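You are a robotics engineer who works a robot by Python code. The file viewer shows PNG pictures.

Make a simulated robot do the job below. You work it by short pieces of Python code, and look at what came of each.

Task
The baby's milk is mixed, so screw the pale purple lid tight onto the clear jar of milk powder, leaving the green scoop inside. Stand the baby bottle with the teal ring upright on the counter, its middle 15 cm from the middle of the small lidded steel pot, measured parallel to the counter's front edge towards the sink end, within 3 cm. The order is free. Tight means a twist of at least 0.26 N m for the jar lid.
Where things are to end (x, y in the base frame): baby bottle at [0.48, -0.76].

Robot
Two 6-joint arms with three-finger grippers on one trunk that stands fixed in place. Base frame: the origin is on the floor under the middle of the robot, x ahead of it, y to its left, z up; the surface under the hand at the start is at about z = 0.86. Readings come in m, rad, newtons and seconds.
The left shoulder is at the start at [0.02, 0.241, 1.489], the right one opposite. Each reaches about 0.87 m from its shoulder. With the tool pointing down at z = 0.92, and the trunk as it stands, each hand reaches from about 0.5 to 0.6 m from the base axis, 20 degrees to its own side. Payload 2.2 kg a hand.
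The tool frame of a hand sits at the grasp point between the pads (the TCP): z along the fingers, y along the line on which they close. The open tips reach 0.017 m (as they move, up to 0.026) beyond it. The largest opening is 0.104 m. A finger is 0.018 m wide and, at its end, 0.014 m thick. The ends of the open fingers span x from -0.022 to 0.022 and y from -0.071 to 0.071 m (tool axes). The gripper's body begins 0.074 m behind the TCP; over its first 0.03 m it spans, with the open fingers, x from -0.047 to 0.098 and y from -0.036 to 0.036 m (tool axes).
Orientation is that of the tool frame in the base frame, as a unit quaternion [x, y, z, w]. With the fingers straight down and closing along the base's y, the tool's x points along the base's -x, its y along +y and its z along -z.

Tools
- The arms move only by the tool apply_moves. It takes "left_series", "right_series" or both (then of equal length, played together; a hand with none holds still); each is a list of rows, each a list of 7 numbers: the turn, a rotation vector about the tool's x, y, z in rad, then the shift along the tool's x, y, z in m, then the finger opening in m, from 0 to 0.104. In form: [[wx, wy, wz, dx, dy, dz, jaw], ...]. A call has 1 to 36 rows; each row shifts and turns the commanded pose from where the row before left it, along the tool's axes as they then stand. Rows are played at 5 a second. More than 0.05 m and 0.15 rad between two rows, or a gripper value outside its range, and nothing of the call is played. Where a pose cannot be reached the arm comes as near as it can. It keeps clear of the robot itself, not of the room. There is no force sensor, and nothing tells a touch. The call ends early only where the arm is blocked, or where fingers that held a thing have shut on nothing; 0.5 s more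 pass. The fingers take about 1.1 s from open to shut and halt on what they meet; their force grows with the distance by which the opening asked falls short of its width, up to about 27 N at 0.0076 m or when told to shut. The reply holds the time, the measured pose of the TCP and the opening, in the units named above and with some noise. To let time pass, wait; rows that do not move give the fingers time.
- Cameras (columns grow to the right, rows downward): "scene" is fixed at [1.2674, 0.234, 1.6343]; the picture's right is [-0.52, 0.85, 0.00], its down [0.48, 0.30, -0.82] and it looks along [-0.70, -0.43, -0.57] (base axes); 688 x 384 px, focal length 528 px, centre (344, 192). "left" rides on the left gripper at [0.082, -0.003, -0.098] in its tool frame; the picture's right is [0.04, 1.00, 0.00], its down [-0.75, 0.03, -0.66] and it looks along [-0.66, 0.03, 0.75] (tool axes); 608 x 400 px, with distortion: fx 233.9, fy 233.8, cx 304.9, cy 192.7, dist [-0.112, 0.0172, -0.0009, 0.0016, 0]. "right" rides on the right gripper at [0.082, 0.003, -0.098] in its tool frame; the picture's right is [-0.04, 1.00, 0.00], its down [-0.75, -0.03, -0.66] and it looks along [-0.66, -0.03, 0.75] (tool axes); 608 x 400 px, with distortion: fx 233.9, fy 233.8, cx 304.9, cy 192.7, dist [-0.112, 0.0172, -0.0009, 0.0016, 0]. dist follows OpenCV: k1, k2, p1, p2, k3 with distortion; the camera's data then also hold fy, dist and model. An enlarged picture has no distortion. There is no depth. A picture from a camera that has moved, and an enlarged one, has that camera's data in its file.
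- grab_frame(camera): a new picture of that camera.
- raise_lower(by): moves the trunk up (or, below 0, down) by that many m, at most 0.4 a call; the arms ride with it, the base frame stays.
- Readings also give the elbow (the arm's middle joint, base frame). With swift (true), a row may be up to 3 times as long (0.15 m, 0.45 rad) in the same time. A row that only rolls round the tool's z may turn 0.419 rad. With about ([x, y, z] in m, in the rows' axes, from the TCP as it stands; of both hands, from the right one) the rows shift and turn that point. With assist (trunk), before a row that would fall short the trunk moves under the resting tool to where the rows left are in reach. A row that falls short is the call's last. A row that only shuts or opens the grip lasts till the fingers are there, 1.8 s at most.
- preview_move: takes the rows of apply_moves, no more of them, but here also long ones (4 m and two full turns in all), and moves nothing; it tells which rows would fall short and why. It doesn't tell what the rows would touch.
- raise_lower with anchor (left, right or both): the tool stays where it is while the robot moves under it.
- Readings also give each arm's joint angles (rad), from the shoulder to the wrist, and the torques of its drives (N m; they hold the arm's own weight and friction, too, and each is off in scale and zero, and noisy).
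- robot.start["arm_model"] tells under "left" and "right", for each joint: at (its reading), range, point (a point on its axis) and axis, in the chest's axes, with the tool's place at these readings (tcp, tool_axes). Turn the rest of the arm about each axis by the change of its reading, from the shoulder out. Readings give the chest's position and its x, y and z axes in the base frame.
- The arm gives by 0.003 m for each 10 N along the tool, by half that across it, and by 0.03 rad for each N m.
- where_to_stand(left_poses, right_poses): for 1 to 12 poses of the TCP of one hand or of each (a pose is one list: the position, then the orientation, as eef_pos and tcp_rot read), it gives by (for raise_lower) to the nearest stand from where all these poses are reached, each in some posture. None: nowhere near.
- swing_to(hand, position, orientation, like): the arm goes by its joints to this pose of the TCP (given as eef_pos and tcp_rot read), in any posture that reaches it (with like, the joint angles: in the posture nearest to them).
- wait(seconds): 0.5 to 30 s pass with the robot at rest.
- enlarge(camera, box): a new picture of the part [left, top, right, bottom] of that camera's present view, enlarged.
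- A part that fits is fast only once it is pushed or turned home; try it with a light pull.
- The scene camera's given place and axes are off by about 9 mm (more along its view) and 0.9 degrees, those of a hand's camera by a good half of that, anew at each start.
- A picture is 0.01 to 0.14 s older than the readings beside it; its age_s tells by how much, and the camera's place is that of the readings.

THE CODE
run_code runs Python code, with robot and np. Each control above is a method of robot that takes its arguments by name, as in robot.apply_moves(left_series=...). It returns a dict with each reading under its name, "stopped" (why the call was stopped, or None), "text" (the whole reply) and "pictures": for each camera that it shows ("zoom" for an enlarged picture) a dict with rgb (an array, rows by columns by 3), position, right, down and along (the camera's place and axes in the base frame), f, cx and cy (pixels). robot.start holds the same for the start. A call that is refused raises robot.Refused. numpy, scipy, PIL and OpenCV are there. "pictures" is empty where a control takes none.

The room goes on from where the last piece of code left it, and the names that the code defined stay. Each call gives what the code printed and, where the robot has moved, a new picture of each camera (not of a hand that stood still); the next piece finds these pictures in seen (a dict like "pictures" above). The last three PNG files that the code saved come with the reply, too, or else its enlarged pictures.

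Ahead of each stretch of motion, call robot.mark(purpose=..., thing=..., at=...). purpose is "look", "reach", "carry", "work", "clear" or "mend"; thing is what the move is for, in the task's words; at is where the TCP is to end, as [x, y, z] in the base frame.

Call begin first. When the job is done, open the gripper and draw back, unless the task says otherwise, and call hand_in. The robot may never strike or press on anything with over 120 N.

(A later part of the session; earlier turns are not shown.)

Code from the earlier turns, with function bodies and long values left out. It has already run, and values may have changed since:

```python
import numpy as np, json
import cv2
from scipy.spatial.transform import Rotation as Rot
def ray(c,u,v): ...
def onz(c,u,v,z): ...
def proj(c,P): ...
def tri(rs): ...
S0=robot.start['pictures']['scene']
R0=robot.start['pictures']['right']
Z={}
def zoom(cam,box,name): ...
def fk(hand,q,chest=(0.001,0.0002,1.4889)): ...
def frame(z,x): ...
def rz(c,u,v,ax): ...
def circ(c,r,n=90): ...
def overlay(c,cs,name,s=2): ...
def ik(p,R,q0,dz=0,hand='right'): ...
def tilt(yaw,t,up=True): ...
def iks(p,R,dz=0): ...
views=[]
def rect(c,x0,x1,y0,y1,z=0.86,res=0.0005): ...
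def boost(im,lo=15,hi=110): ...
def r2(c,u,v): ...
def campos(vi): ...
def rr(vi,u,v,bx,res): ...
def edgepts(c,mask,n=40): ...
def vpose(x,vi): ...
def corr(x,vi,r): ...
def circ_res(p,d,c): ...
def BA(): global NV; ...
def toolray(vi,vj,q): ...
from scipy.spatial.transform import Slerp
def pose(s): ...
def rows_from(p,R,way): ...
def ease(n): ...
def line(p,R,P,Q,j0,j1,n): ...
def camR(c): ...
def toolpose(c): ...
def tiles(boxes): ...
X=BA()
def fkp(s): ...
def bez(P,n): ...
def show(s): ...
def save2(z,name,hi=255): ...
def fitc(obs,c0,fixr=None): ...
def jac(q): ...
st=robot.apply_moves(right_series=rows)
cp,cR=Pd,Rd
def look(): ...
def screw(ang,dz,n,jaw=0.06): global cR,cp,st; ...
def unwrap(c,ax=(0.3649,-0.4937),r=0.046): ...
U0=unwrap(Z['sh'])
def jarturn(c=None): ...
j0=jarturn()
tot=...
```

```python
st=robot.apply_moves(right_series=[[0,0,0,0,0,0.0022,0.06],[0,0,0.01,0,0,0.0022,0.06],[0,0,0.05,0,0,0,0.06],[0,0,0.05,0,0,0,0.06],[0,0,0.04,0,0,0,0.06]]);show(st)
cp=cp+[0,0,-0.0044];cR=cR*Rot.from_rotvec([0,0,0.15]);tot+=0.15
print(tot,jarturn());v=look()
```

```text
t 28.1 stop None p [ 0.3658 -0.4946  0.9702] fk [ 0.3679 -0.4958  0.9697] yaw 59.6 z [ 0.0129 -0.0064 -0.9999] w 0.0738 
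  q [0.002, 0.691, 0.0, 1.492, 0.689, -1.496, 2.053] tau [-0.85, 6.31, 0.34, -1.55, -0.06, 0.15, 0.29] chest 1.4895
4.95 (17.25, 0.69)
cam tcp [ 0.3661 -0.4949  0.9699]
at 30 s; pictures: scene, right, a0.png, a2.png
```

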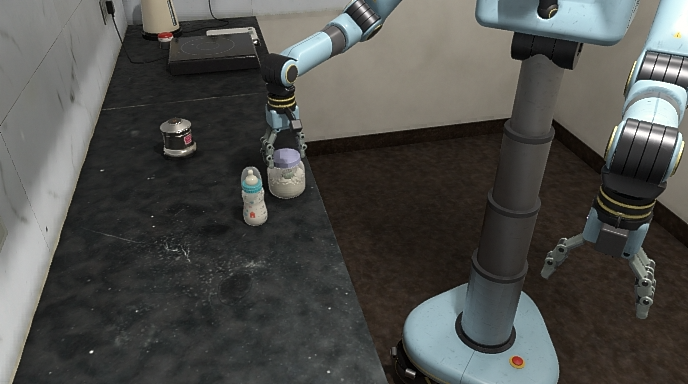

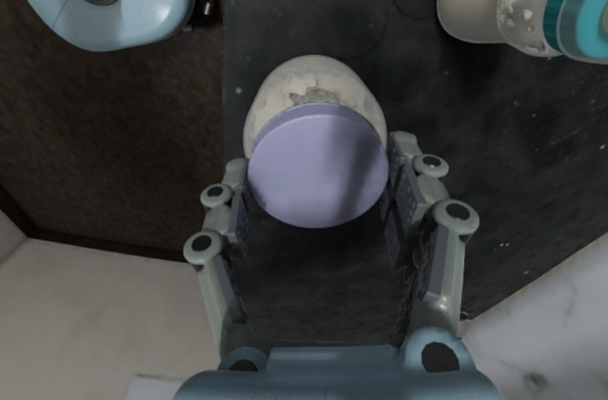

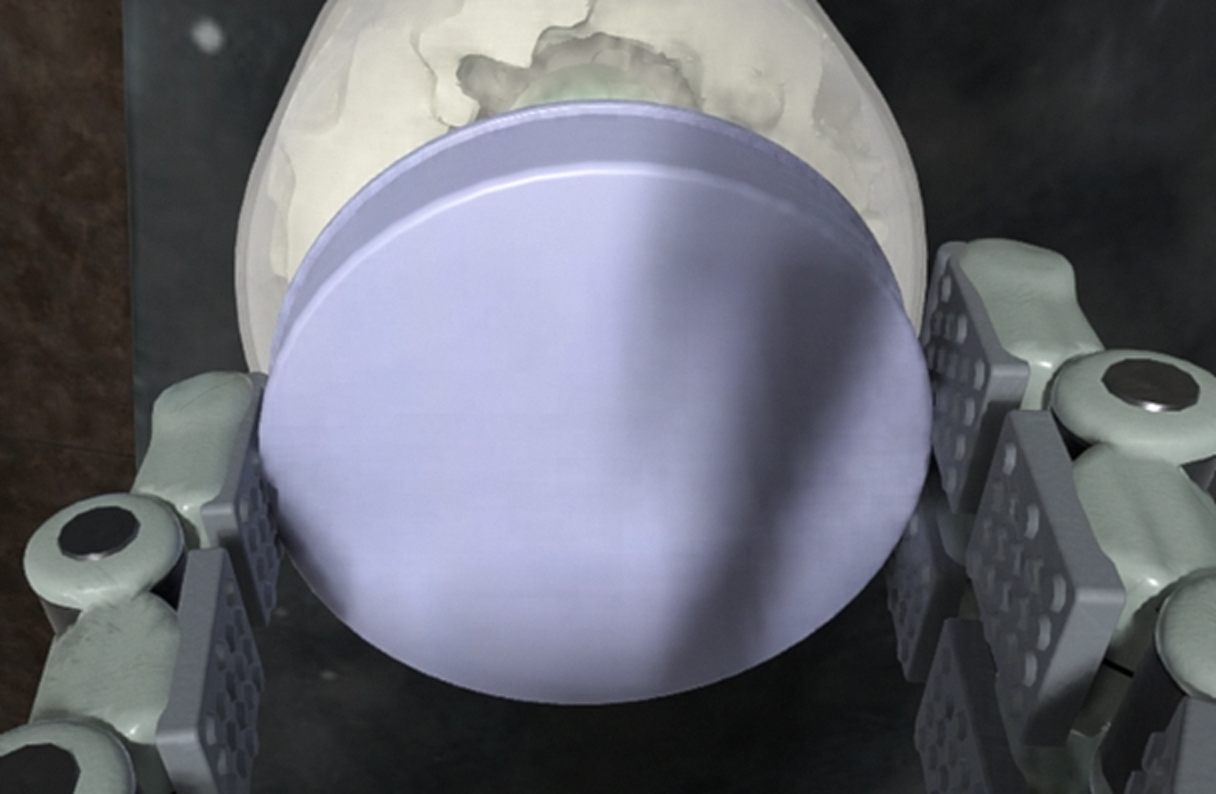

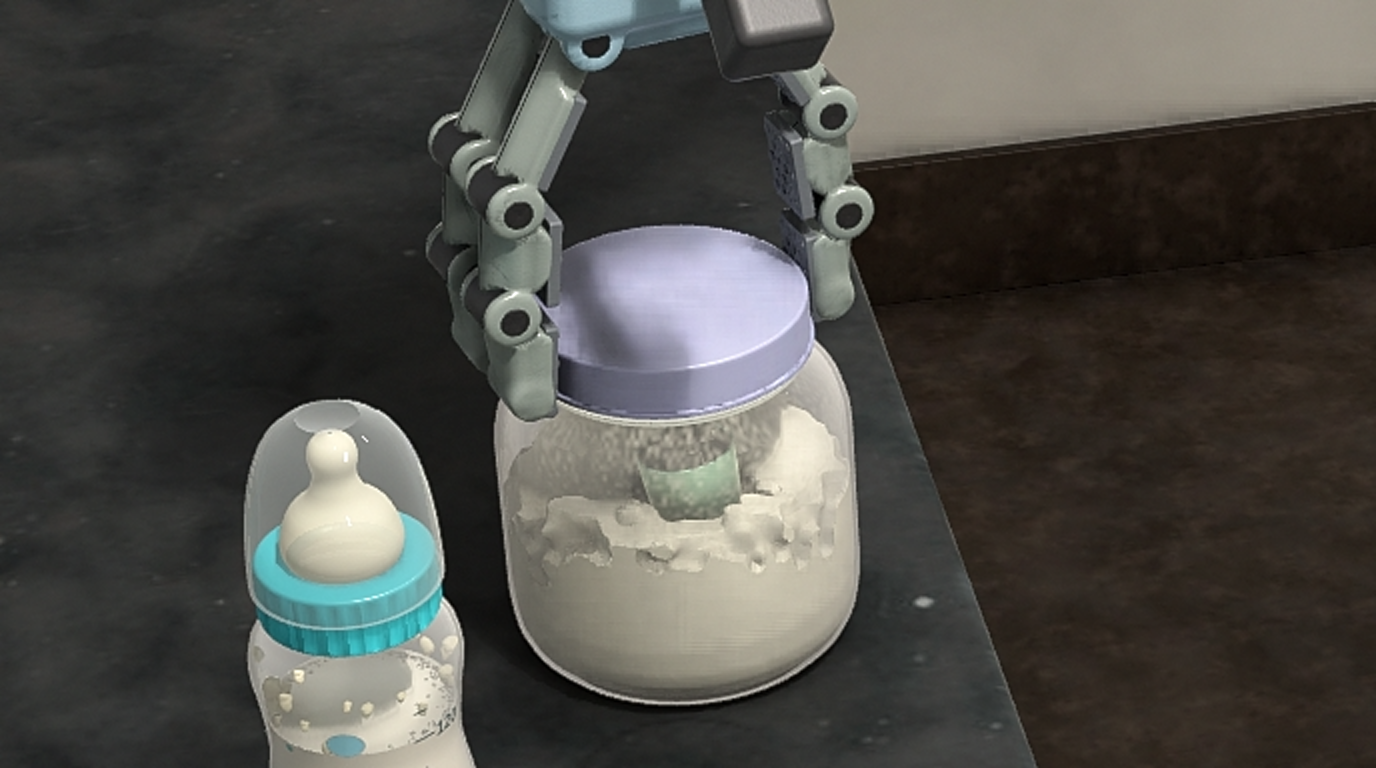

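```python
robot.mark(purpose='work',thing='pale purple lid',at=[0.365,-0.496,0.975])
Pu=np.array([0.3652,-0.496,0.9755])
rows=rows_from(cp,cR,line(cp,cR,Pu,cR,0.06,0.06,5))
st=robot.apply_moves(right_series=rows);show(st);cp=Pu
v=look()
```

```text
t 31.5 stop None p [ 0.3661 -0.4963  0.9763] fk [ 0.3662 -0.4943  0.975 ] yaw 58.3 z [ 0.0035  0.0019 -1.    ] w 0.0728 
  q [0.0, 0.703, 0.0, 1.51, 0.707, -1.518, 2.082] tau [11.18, 15.31, 0.25, 6.19, 0.06, -0.12, -0.11] chest 1.4881
cam tcp [ 0.3653 -0.4957  0.9746]
at 33 s; pictures: scene, right, a0.png, a2.png
```

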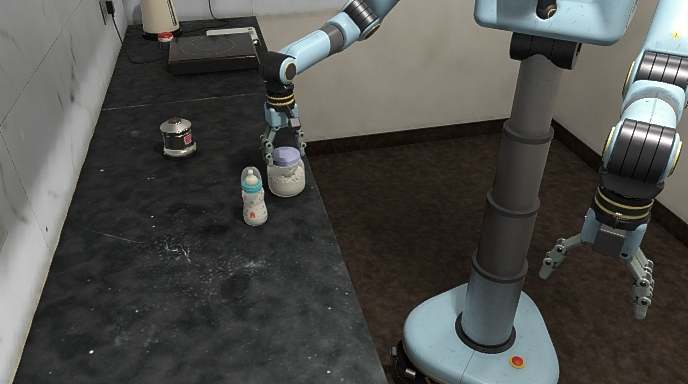

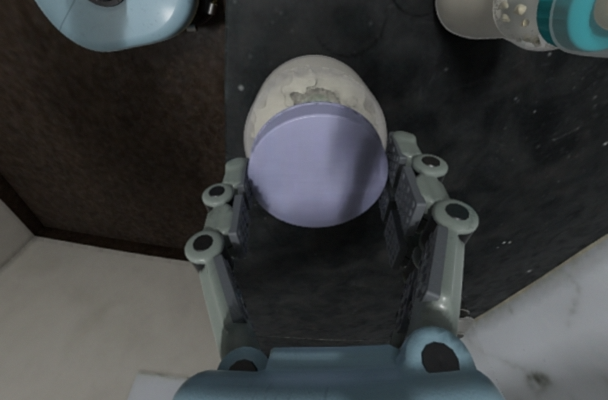

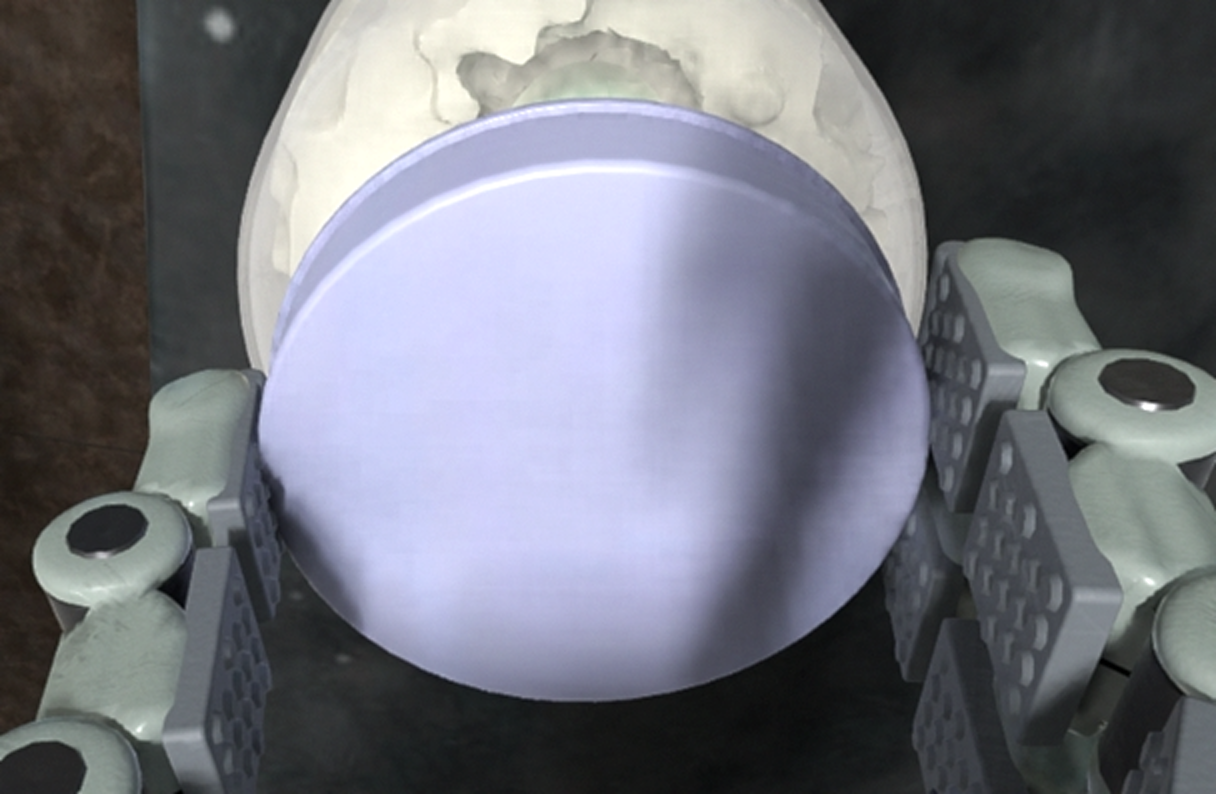

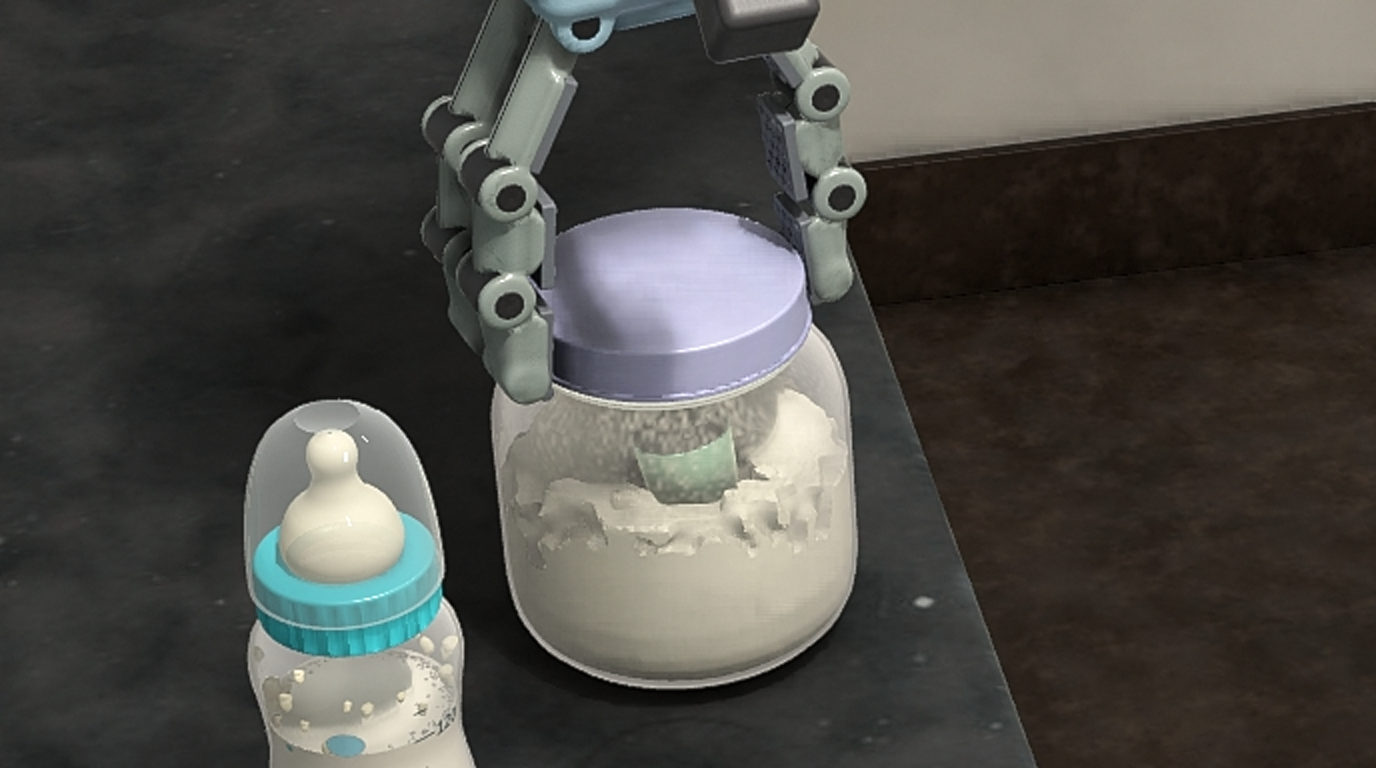

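```python
B=np.array([0.5096,-0.4819,0.931]);T=np.array([0.48,-0.763,0.931])
qn=np.array(st['right_joint angles'])
for t in (30,35):
  for dz in (-0.1,-0.12,-0.14):
    Rb=tilt(-45,t,False);Rt=tilt(-50,t,False)
    print(t,dz,ik(B-Rb.apply([0,0,0.008]),Rb,qn,dz),ik(T-Rt.apply([0,0,0.008]),Rt,qn,dz))
# counter edge direction
e=[]
for vi_,q in [(0,ray(R0,337,0)),(0,ray(R0,438,127)),('s',ray(S0,302,143)),('s',ray(S0,388,383))]:
    p_,d_=corr(X,vi_,q);e.append(p_+d_*(0.859-p_[2])/d_[2])
for a,b in (e[:2],e[2:]):
    d=(b-a)[:2];d/=np.linalg.norm(d);print(d,np.array([0.3734,-0.8713])+0.15*d)
```

```text
30 -0.1 (array([ 0.2111,  0.4383,  0.    ,  1.5368,  0.0725, -1.3724,  0.774 ]), np.float64(2.7923513010177624e-09)) (array([ 0.5259,  0.7981,  0.    ,  0.6642,  0.5119, -0.9029,  0.334 ]), np.float64(4.442259362195225e-15))
30 -0.12 (array([ 0.219 ,  0.4577,  0.    ,  1.5847,  0.0916, -1.4275,  0.7749]), np.float64(1.468273959613322e-09)) (array([ 0.4908,  0.8282,  0.    ,  0.7577,  0.5294, -0.9661,  0.3702]), np.float64(1.1682787201680621e-09))
30 -0.14 (array([ 0.2302,  0.4771,  0.    ,  1.6286,  0.1111, -1.4815,  0.7761]), np.float64(7.284291523784808e-10)) (array([ 0.4674,  0.8579,  0.    ,  0.8333,  0.5474, -1.0218,  0.3984]), np.float64(2.796452820204989e-10))
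35 -0.1 (array([ 0.1693,  0.418 ,  0.    ,  1.5707, -0.0154, -1.3062,  0.8067]), np.float64(3.10635232542583e-09)) (array([ 0.4207,  0.8057,  0.    ,  0.7806,  0.4806, -0.8388,  0.4395]), np.float64(1.958216493857293e-10))
35 -0.12 (array([ 0.1763,  0.4376,  0.    ,  1.6202,  0.0049, -1.3621,  0.8039]), np.float64(1.4150374056803743e-09)) (array([ 0.3913,  0.8379,  0.    ,  0.8627,  0.4986, -0.8965,  0.4708]), np.float64(2.231041742165199e-11))
35 -0.14 (array([ 0.1867,  0.4574,  0.    ,  1.6657,  0.0254, -1.417 ,  0.8017]), np.float64(6.194619450809326e-10)) (array([ 0.3701,  0.87  ,  0.    ,  0.9318,  0.5183, -0.9484,  0.4962]), np.float64(5.470466646312801e-12))
[0.7088 0.7055] [ 0.4797 -0.7655]
[0.7116 0.7026] [ 0.4801 -0.7659]
at 33 s; pictures: none, as the robot has not moved
```

```python
Ps=np.array([0.3652,-0.496,0.9695])
robot.mark(purpose='carry',thing='clear jar of milk powder',at=Ps.tolist())
st=robot.apply_moves(right_series=rows_from(cp,cR,line(cp,cR,Ps,cR,0.06,0.06,3)));show(st);cp=Ps
Pc=cp+[0,0,0.03]
robot.mark(purpose='clear',thing='pale purple lid',at=Pc.tolist())
st=robot.apply_moves(right_series=[[0,0,0,0,0,0,0.09]]+rows_from(cp,cR,line(cp,cR,Pc,cR,0.09,0.09,3)));show(st);cp=Pc
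assert st['stopped'] is None and st['right_gripper_width']>0.085
Rb=tilt(-45,30,False);Pb=B-Rb.apply([0,0,0.008]);Pp=Pb+[0,0,0.11]
n=16;pts=bez([cp,cp+[0.005,0,0.06],Pp+[-0.04,0,0.025],Pp],n);sl=Slerp([0,1],Rot.concatenate([cR,Rb]))
rows=rows_from(cp,cR,[(P,sl(min(s,1)),0.09-0.008*s) for P,s in zip(pts,ease(n))])
pv=robot.preview_move(right_series=rows)['text'];print(pv);assert 'every row' in pv
robot.mark(purpose='reach',thing='baby bottle with the teal ring',at=Pb.tolist())
st=robot.apply_moves(right_series=rows);show(st);cp,cR=Pp,Rb
v=tiles([[230,0,410,200]]);print(v['p']);save2(v['z'][0],'a0.png',210)
v['sc']=robot.enlarge(camera='scene',box=[215,120,325,232])['pictures']['zoom'];save2(v['sc'],'a2.png')
```

```text
t 34.1 stop None p [ 0.3651 -0.4956  0.9714] fk [ 0.3652 -0.4955  0.97  ] yaw 58.3 z [ 0.0045  0.0002 -1.    ] w 0.0728 
  q [0.0, 0.696, 0.0, 1.496, 0.698, -1.508, 2.073] tau [9.24, 13.28, 0.23, 4.89, -0.13, 0.34, -0.13] chest 1.4883
t 35.7 stop None p [ 0.3651 -0.4965  1.0009] fk [ 0.3649 -0.4956  0.9995] yaw 58.4 z [ 0.0054 -0.0015 -1.    ] w 0.0906 
  q [-0.016, 0.756, 0.0, 1.58, 0.754, -1.553, 2.128] tau [10.06, 14.04, 0.82, 5.11, -0.04, -0.1, -0.13] chest 1.4882
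every row is in reach
t 39.7 stop None p [ 0.5065 -0.4796  1.0492] fk [ 0.5065 -0.4799  1.0481] yaw 135.0 z [ 0.3552 -0.3496 -0.867 ] w 0.0813 
  q [0.216, 0.454, 0.0, 1.566, 0.091, -1.405, 0.773] tau [14.31, 9.98, -0.01, 7.21, -0.55, 0.34, 0.0] chest 1.4882
[ 0.5064 -0.4805  1.0478]
at 40 s; pictures: scene, right, a0.png, a2.png
```

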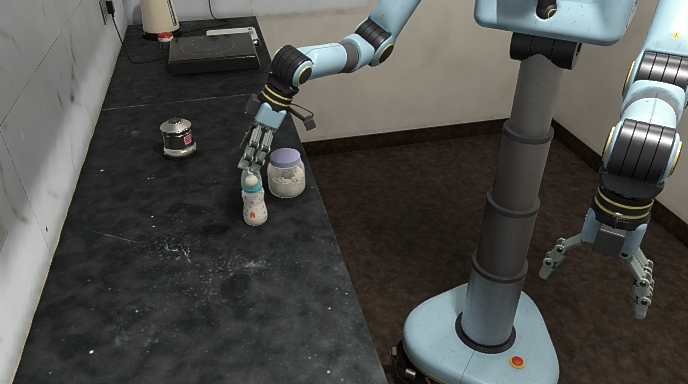

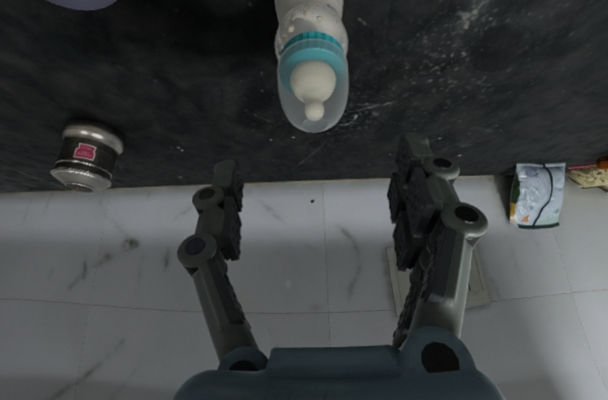

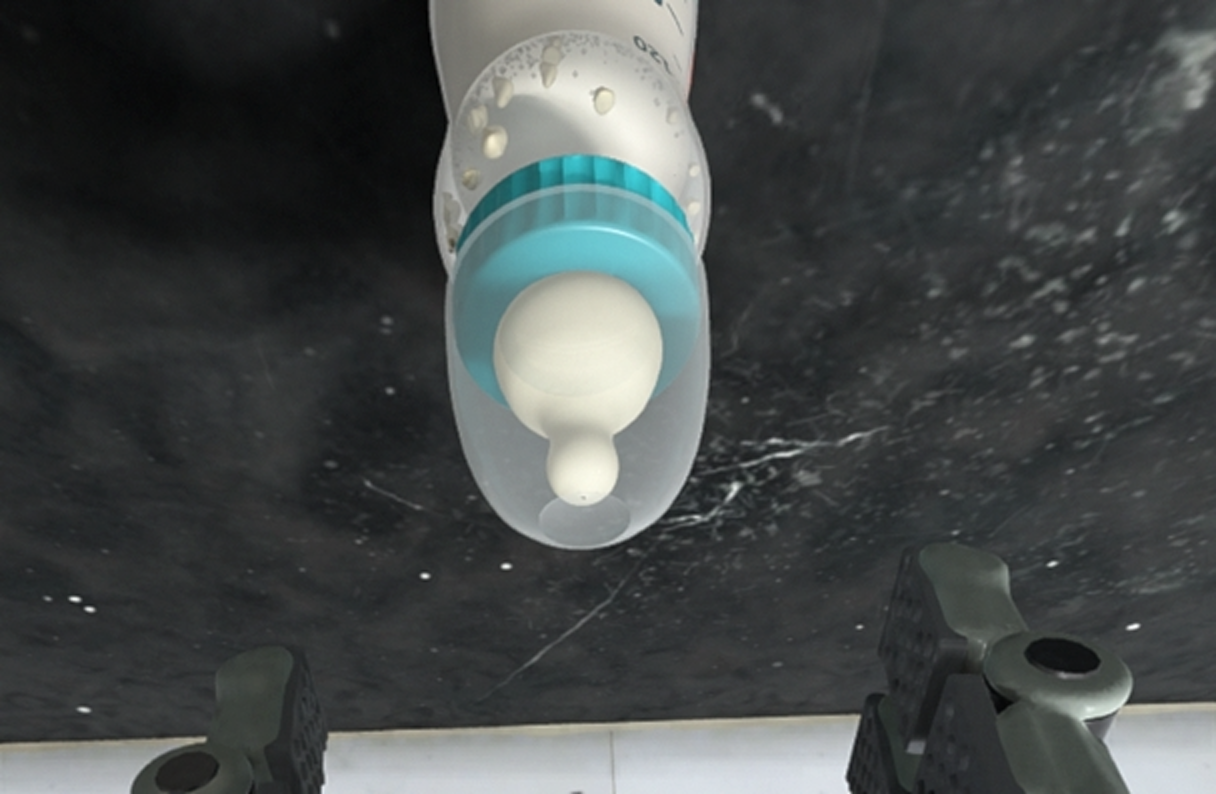

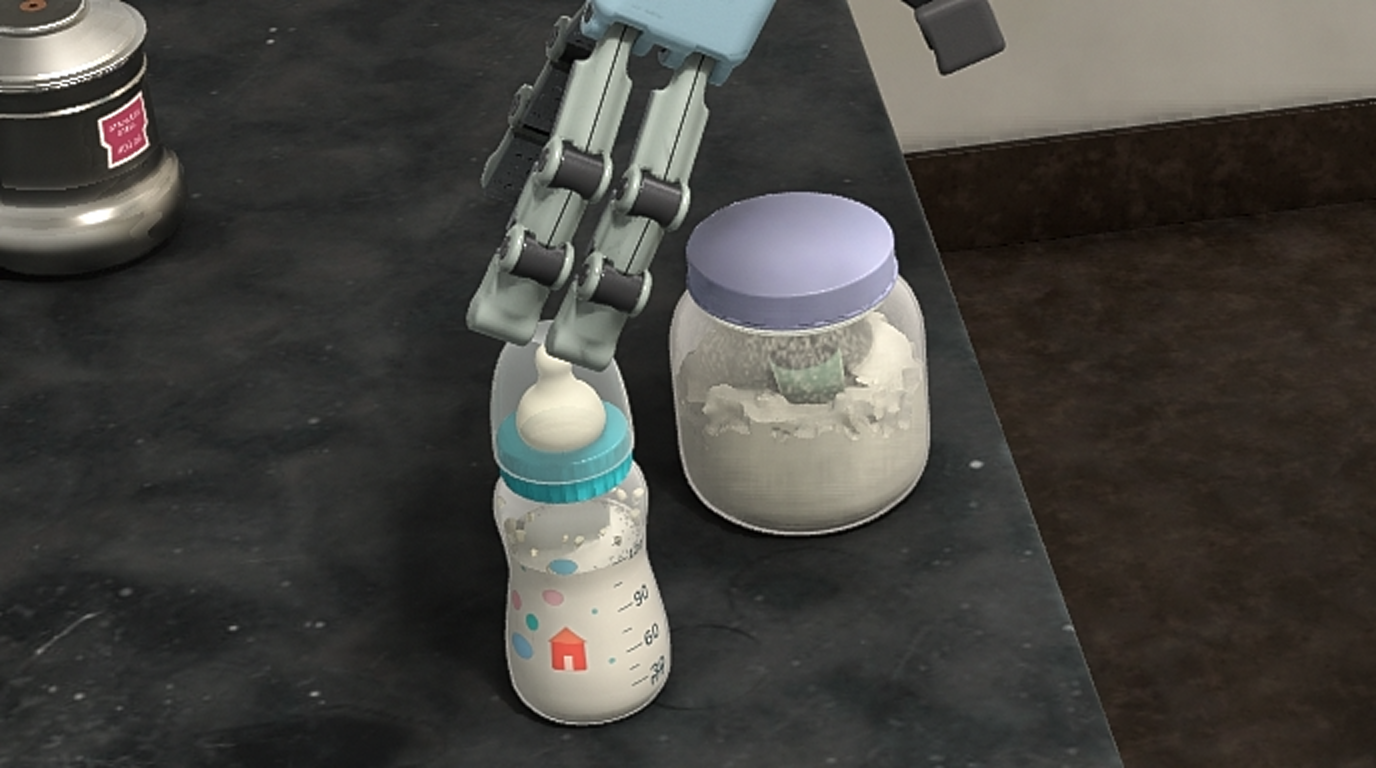

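```python
vi=len(views)-1
N,err=tri([corr(X,vi,r2(v['z'][0],583,497)),corr(X,'s',ray(Z['sjar'],124,178)),corr(X,0,ray(Z['rbot'],320,309))]);print(N,err)
assert np.linalg.norm(N[:2]-B[:2])<0.004
robot.mark(purpose='reach',thing='baby bottle with the teal ring',at=Pb.tolist())
st=robot.raise_lower(by=-0.11);show(st);cp=Pb
```

```text
[ 0.5091 -0.4831  0.9994] [np.float64(0.00035949538992020635), np.float64(0.0002988651357004901), np.float64(0.0002022662300743184)]
t 41.6 stop None p [ 0.5065 -0.4801  0.9397] fk [ 0.5071 -0.4797  0.9433] yaw 134.9 z [ 0.3531 -0.3492 -0.8679] w 0.0813 
  q [0.216, 0.457, 0.0, 1.574, 0.094, -1.408, 0.778] tau [13.54, 9.14, 0.07, 6.55, -0.64, 0.49, -0.12] chest 1.3802
at 42 s; pictures: scene, right, left
```

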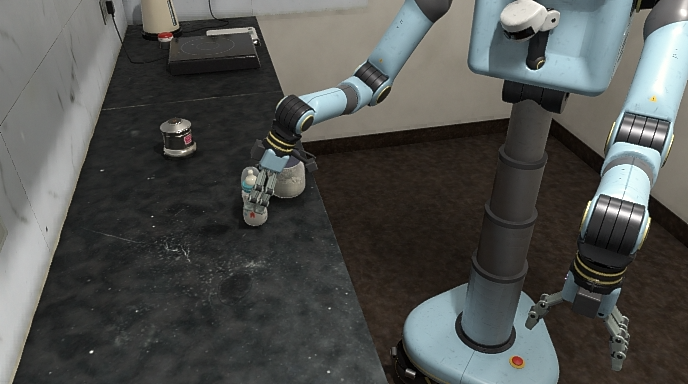

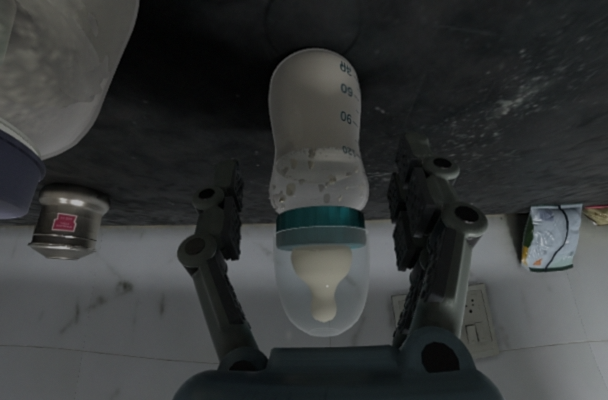

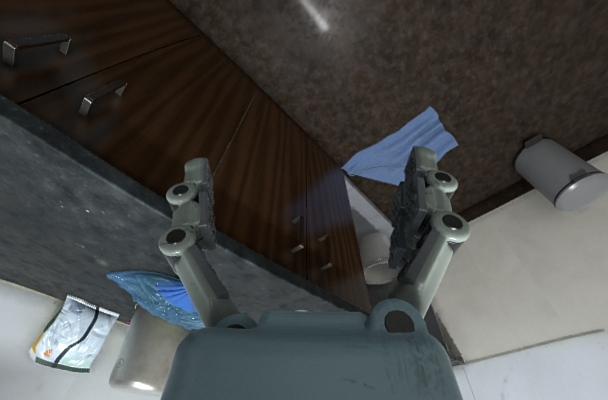

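```python
save2(robot.enlarge(camera='scene',box=[215,120,325,232])['pictures']['zoom'],'a2.png')
```

```text
at 42 s; pictures: a2.png
```

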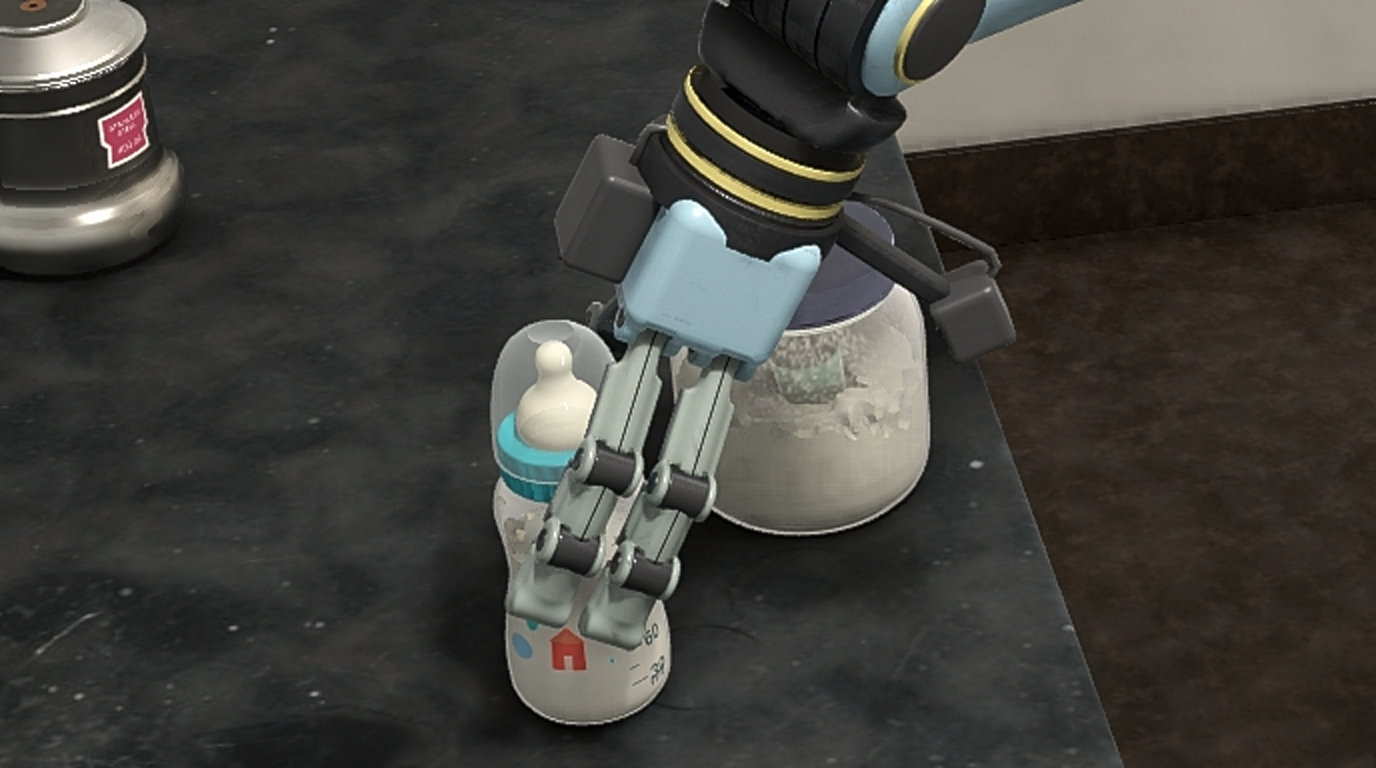

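```python
st=robot.apply_moves(right_series=[[0,0,0,0,0,0,0.035]]);show(st)
v=tiles([[200,30,440,350]]);print(v['p']);save2(v['z'][0],'a0.png',150)
save2(robot.enlarge(camera='scene',box=[215,120,325,232])['pictures']['zoom'],'a2.png')
```

```text
t 43.7 stop None p [ 0.5061 -0.4804  0.9376] fk [ 0.507  -0.4794  0.9427] yaw 135.1 z [ 0.352  -0.3484 -0.8687] w 0.0492 
  q [0.216, 0.457, 0.0, 1.573, 0.096, -1.408, 0.778] tau [14.18, 10.92, 0.49, 7.4, -0.75, 0.39, -0.13] chest 1.3801
[ 0.5062 -0.4799  0.9381]
at 44 s; pictures: scene, right, a0.png, a2.png
```

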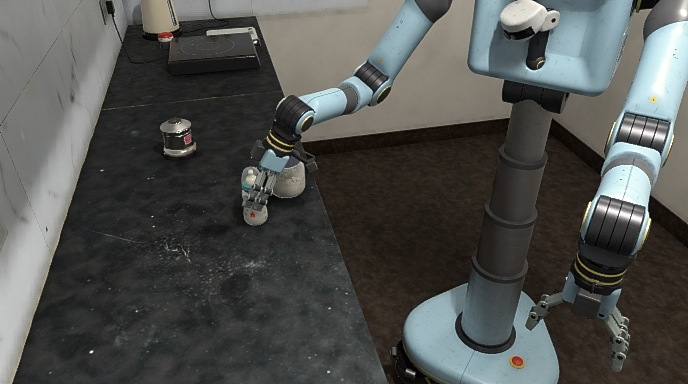

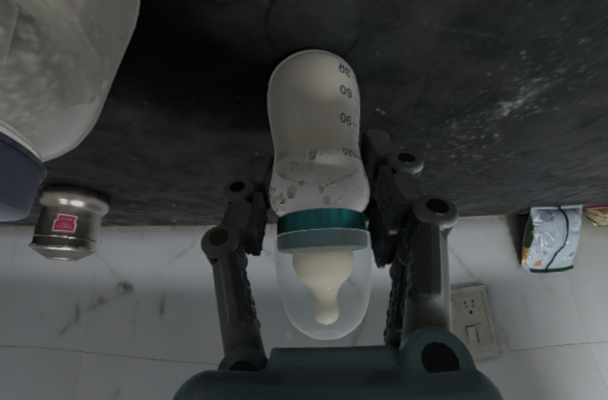

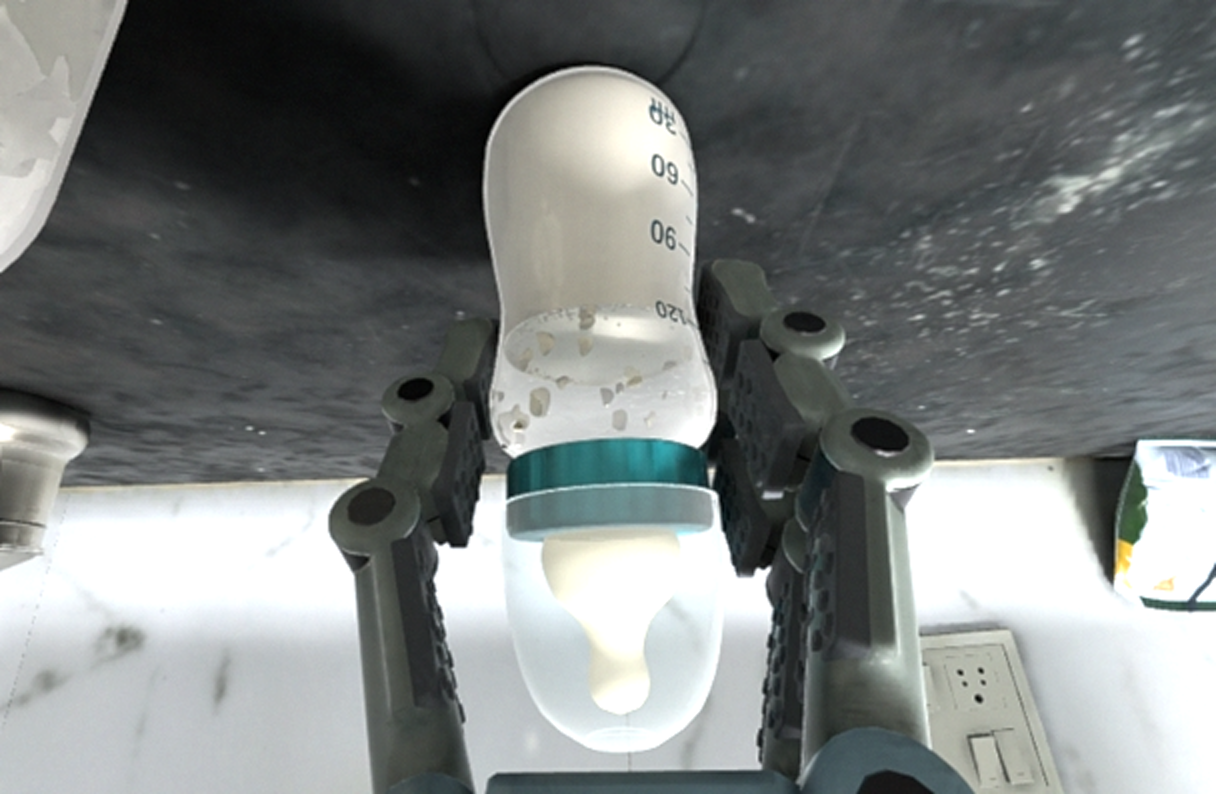

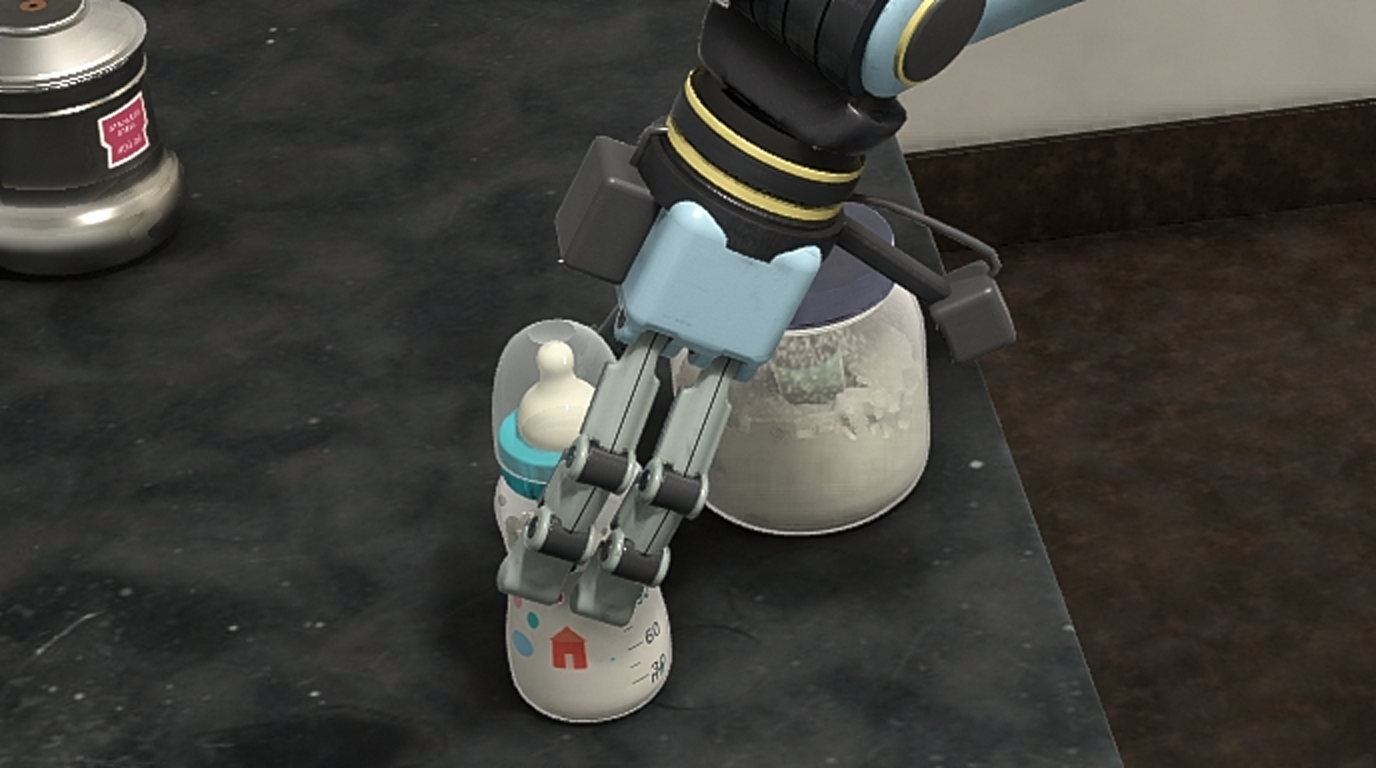

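```python
Rt=tilt(-48,30,False);Pt=T-Rt.apply([0,0,0.008]);Pa=Pt+[0,0,0.008]
n=18;pts=bez([cp,cp+[0,0,0.085],(cp+Pt)/2+[0.03,0,0.05],Pt+[0,0,0.07],Pa],n)
way=[(P,tilt(-45-3*s,30,False),0.035) for P,s in zip(pts,ease(n))]
for P,Q,_ in way[:11]:
    c=P+Q.apply([0.095,0,-0.08]);print(P,'cam-jar',round(np.linalg.norm(c[:2]-[0.365,-0.496]),3),round(c[2],3))
    assert np.linalg.norm(c[:2]-[0.365,-0.496])>0.09 or c[2]>0.985
rows=rows_from(cp,cR,way);pv=robot.preview_move(right_series=rows)['text'];print(pv);assert 'every row' in pv
robot.mark(purpose='carry',thing='baby bottle with the teal ring',at=Pt.tolist())
st=robot.apply_moves(right_series=rows);show(st);cp,cR=Pa,Rt
v=tiles([[200,30,440,350]]);print(v['p']);save2(v['z'][0],'a0.png',150)
save2(robot.enlarge(camera='scene',box=[120,100,230,205])['pictures']['zoom'],'a2.png')
```

```text
[ 0.5068 -0.4791  0.9405] cam-jar 0.117 0.962
[ 0.5069 -0.4799  0.9479] cam-jar 0.117 0.97
[ 0.5072 -0.4835  0.9596] cam-jar 0.114 0.981
[ 0.5078 -0.4935  0.9727] cam-jar 0.106 0.995
[ 0.5084 -0.5109  0.9834] cam-jar 0.093 1.005
[ 0.5084 -0.5336  0.9903] cam-jar 0.077 1.012
[ 0.5077 -0.5595  0.9942] cam-jar 0.063 1.016
[ 0.5061 -0.5874  0.9959] cam-jar 0.057 1.018
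[ 0.5036 -0.6162  0.996 ] cam-jar 0.063 1.018
[ 0.5003 -0.6449  0.9948] cam-jar 0.079 1.017
[ 0.4963 -0.6725  0.9923] cam-jar 0.099 1.014
every row is in reach
t 48.6 stop None p [ 0.4756 -0.7609  0.9474] fk [ 0.4768 -0.7598  0.9514] yaw 132.0 z [ 0.3394 -0.3727 -0.8637] w 0.0492 
  q [0.463, 0.845, 0.0, 0.789, 0.574, -0.958, 0.339] tau [14.69, 20.15, 0.57, 6.46, -0.23, 0.67, -0.05] chest 1.3801
[ 0.4753 -0.7608  0.9463]
at 49 s; pictures: scene, right, a0.png, a2.png
```

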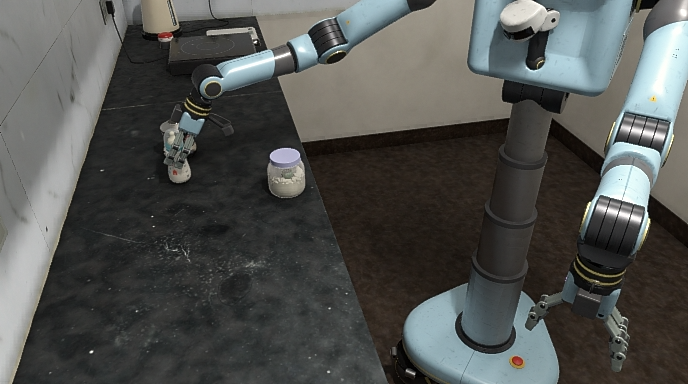

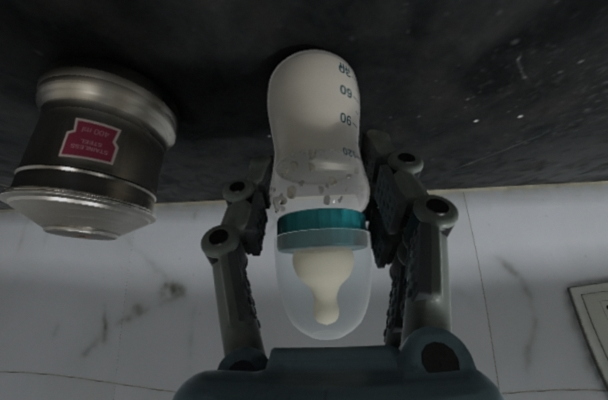

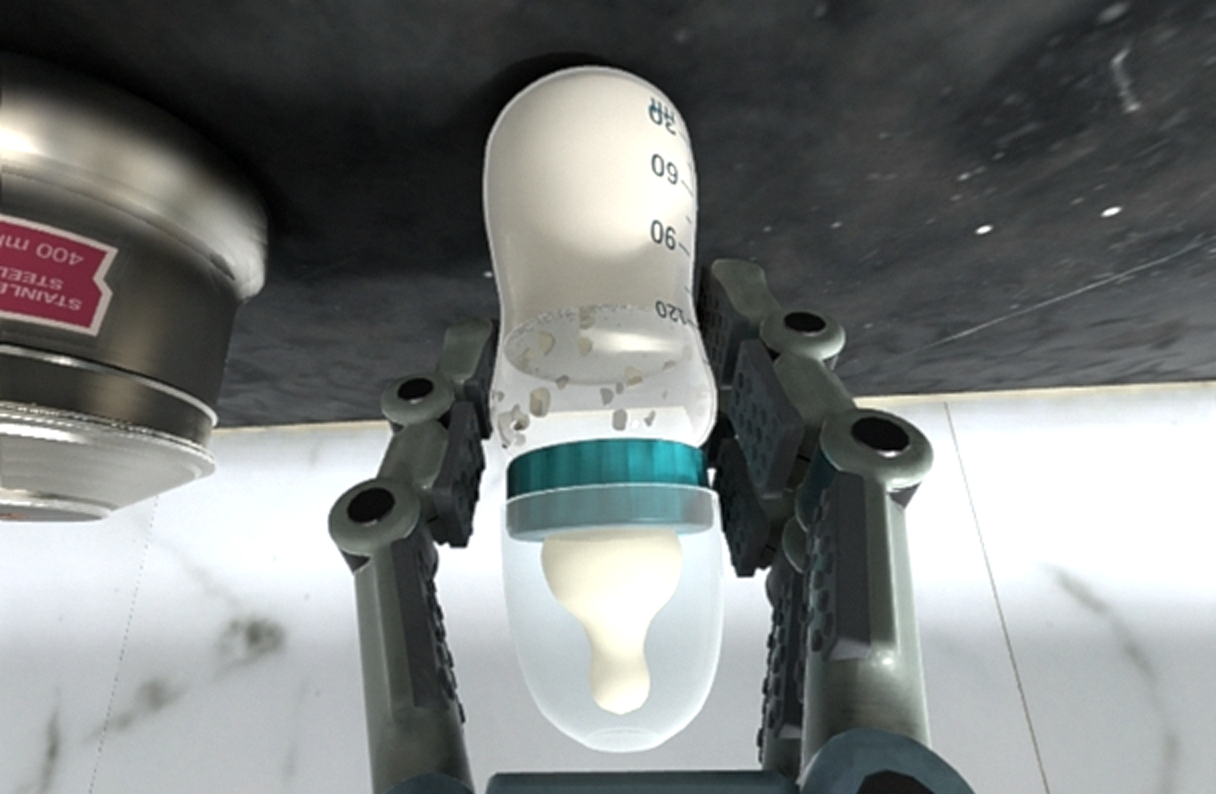

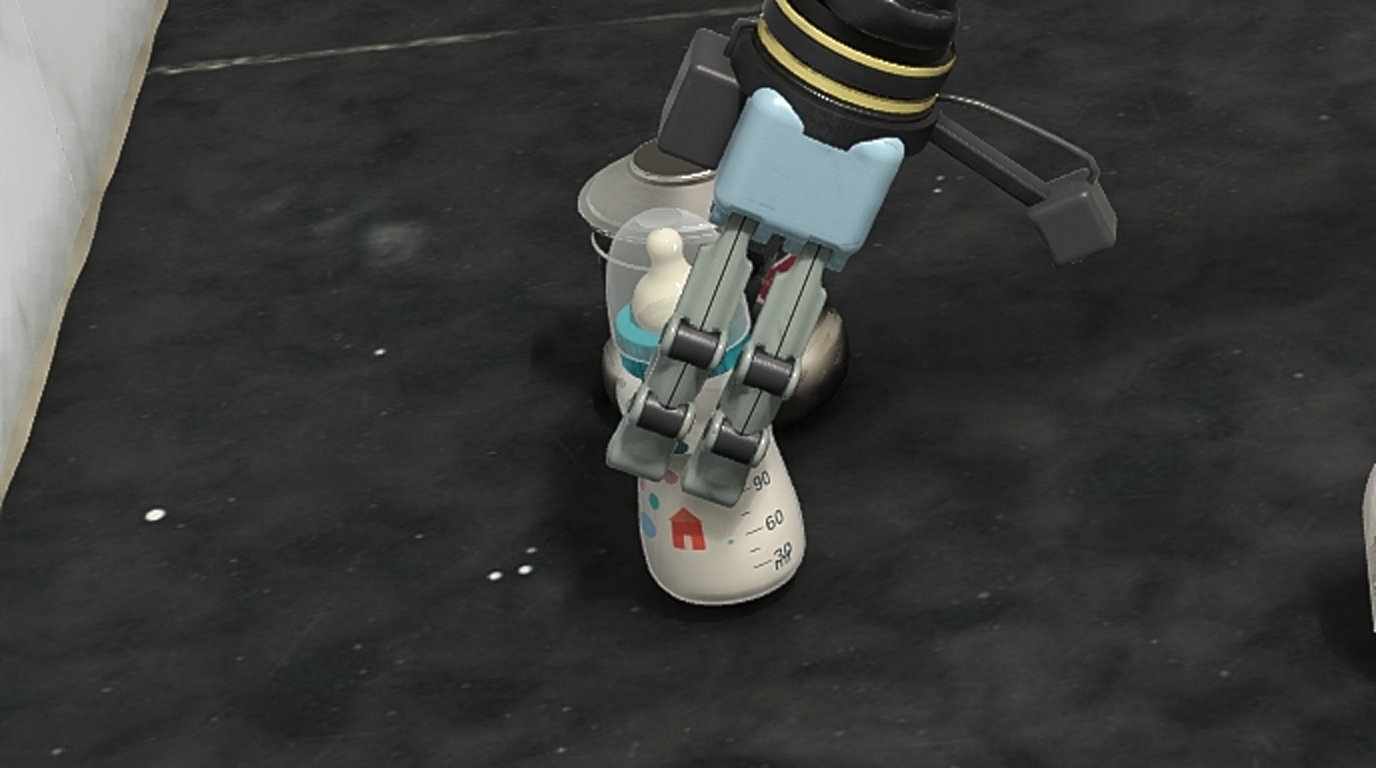

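```python
Pe=Pt+[0,0,-0.0012]
st=robot.apply_moves(right_series=rows_from(cp,cR,line(cp,cR,Pe,cR,0.035,0.035,4)));show(st);cp=Pe
```

```text
t 50.1 stop None p [ 0.4777 -0.7604  0.9388] fk [ 0.4763 -0.7606  0.9421] yaw 132.0 z [ 0.3402 -0.371  -0.8641] w 0.0492 
  q [0.48, 0.831, 0.0, 0.745, 0.567, -0.932, 0.319] tau [13.61, 18.84, 0.14, 6.0, -0.27, 0.52, -0.04] chest 1.3801
at 50 s; pictures: scene, right
```

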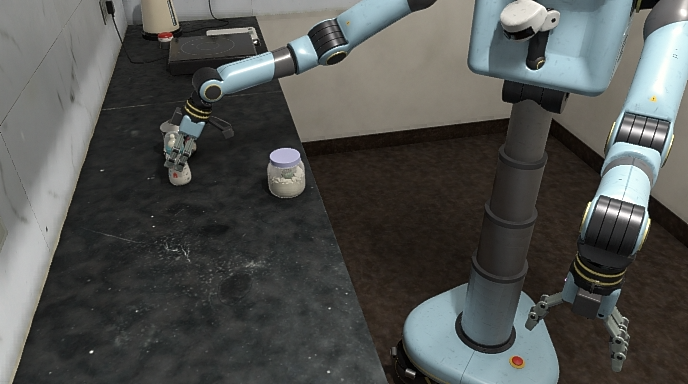

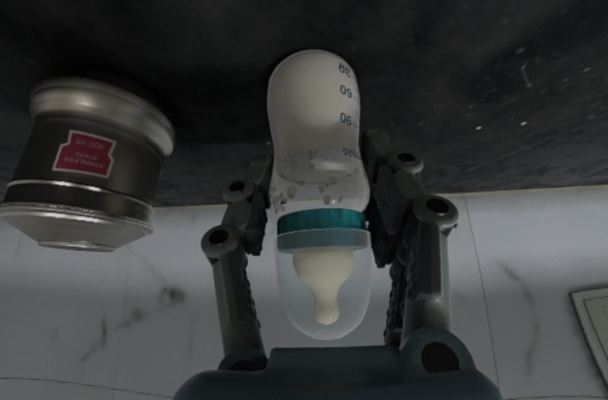

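```python
Pr=cp+cR.apply([0,0,-0.15])
rows=[[0,0,0,0,0,0,0.08]]+rows_from(cp,cR,line(cp,cR,Pr,cR,0.08,0.1,9))
pv=robot.preview_move(right_series=rows)['text'];print(pv);assert 'every row' in pv
robot.mark(purpose='clear',thing='baby bottle with the teal ring',at=Pr.tolist())
st=robot.apply_moves(right_series=rows);show(st);cp=Pr
v=tiles([[100,0,400,200]]);save2(v['z'][0],'a0.png',200)
zs=robot.enlarge(camera='scene',box=[140,100,320,205])['pictures']['zoom'];save2(zs,'a2.png');print(jarturn())
```

```text
every row is in reach
t 53.5 stop None p [ 0.4276 -0.7042  1.067 ] fk [ 0.4272 -0.7036  1.0703] yaw 131.7 z [ 0.3356 -0.3703 -0.8662] w 0.0991 
  q [-0.087, 1.326, 0.0, 1.501, 0.932, -1.1, 0.892] tau [10.14, 21.49, 0.37, 1.39, -0.53, 0.31, -0.12] chest 1.3801
(19.25, 0.49)
at 53 s; pictures: scene, right, a0.png, a2.png
```

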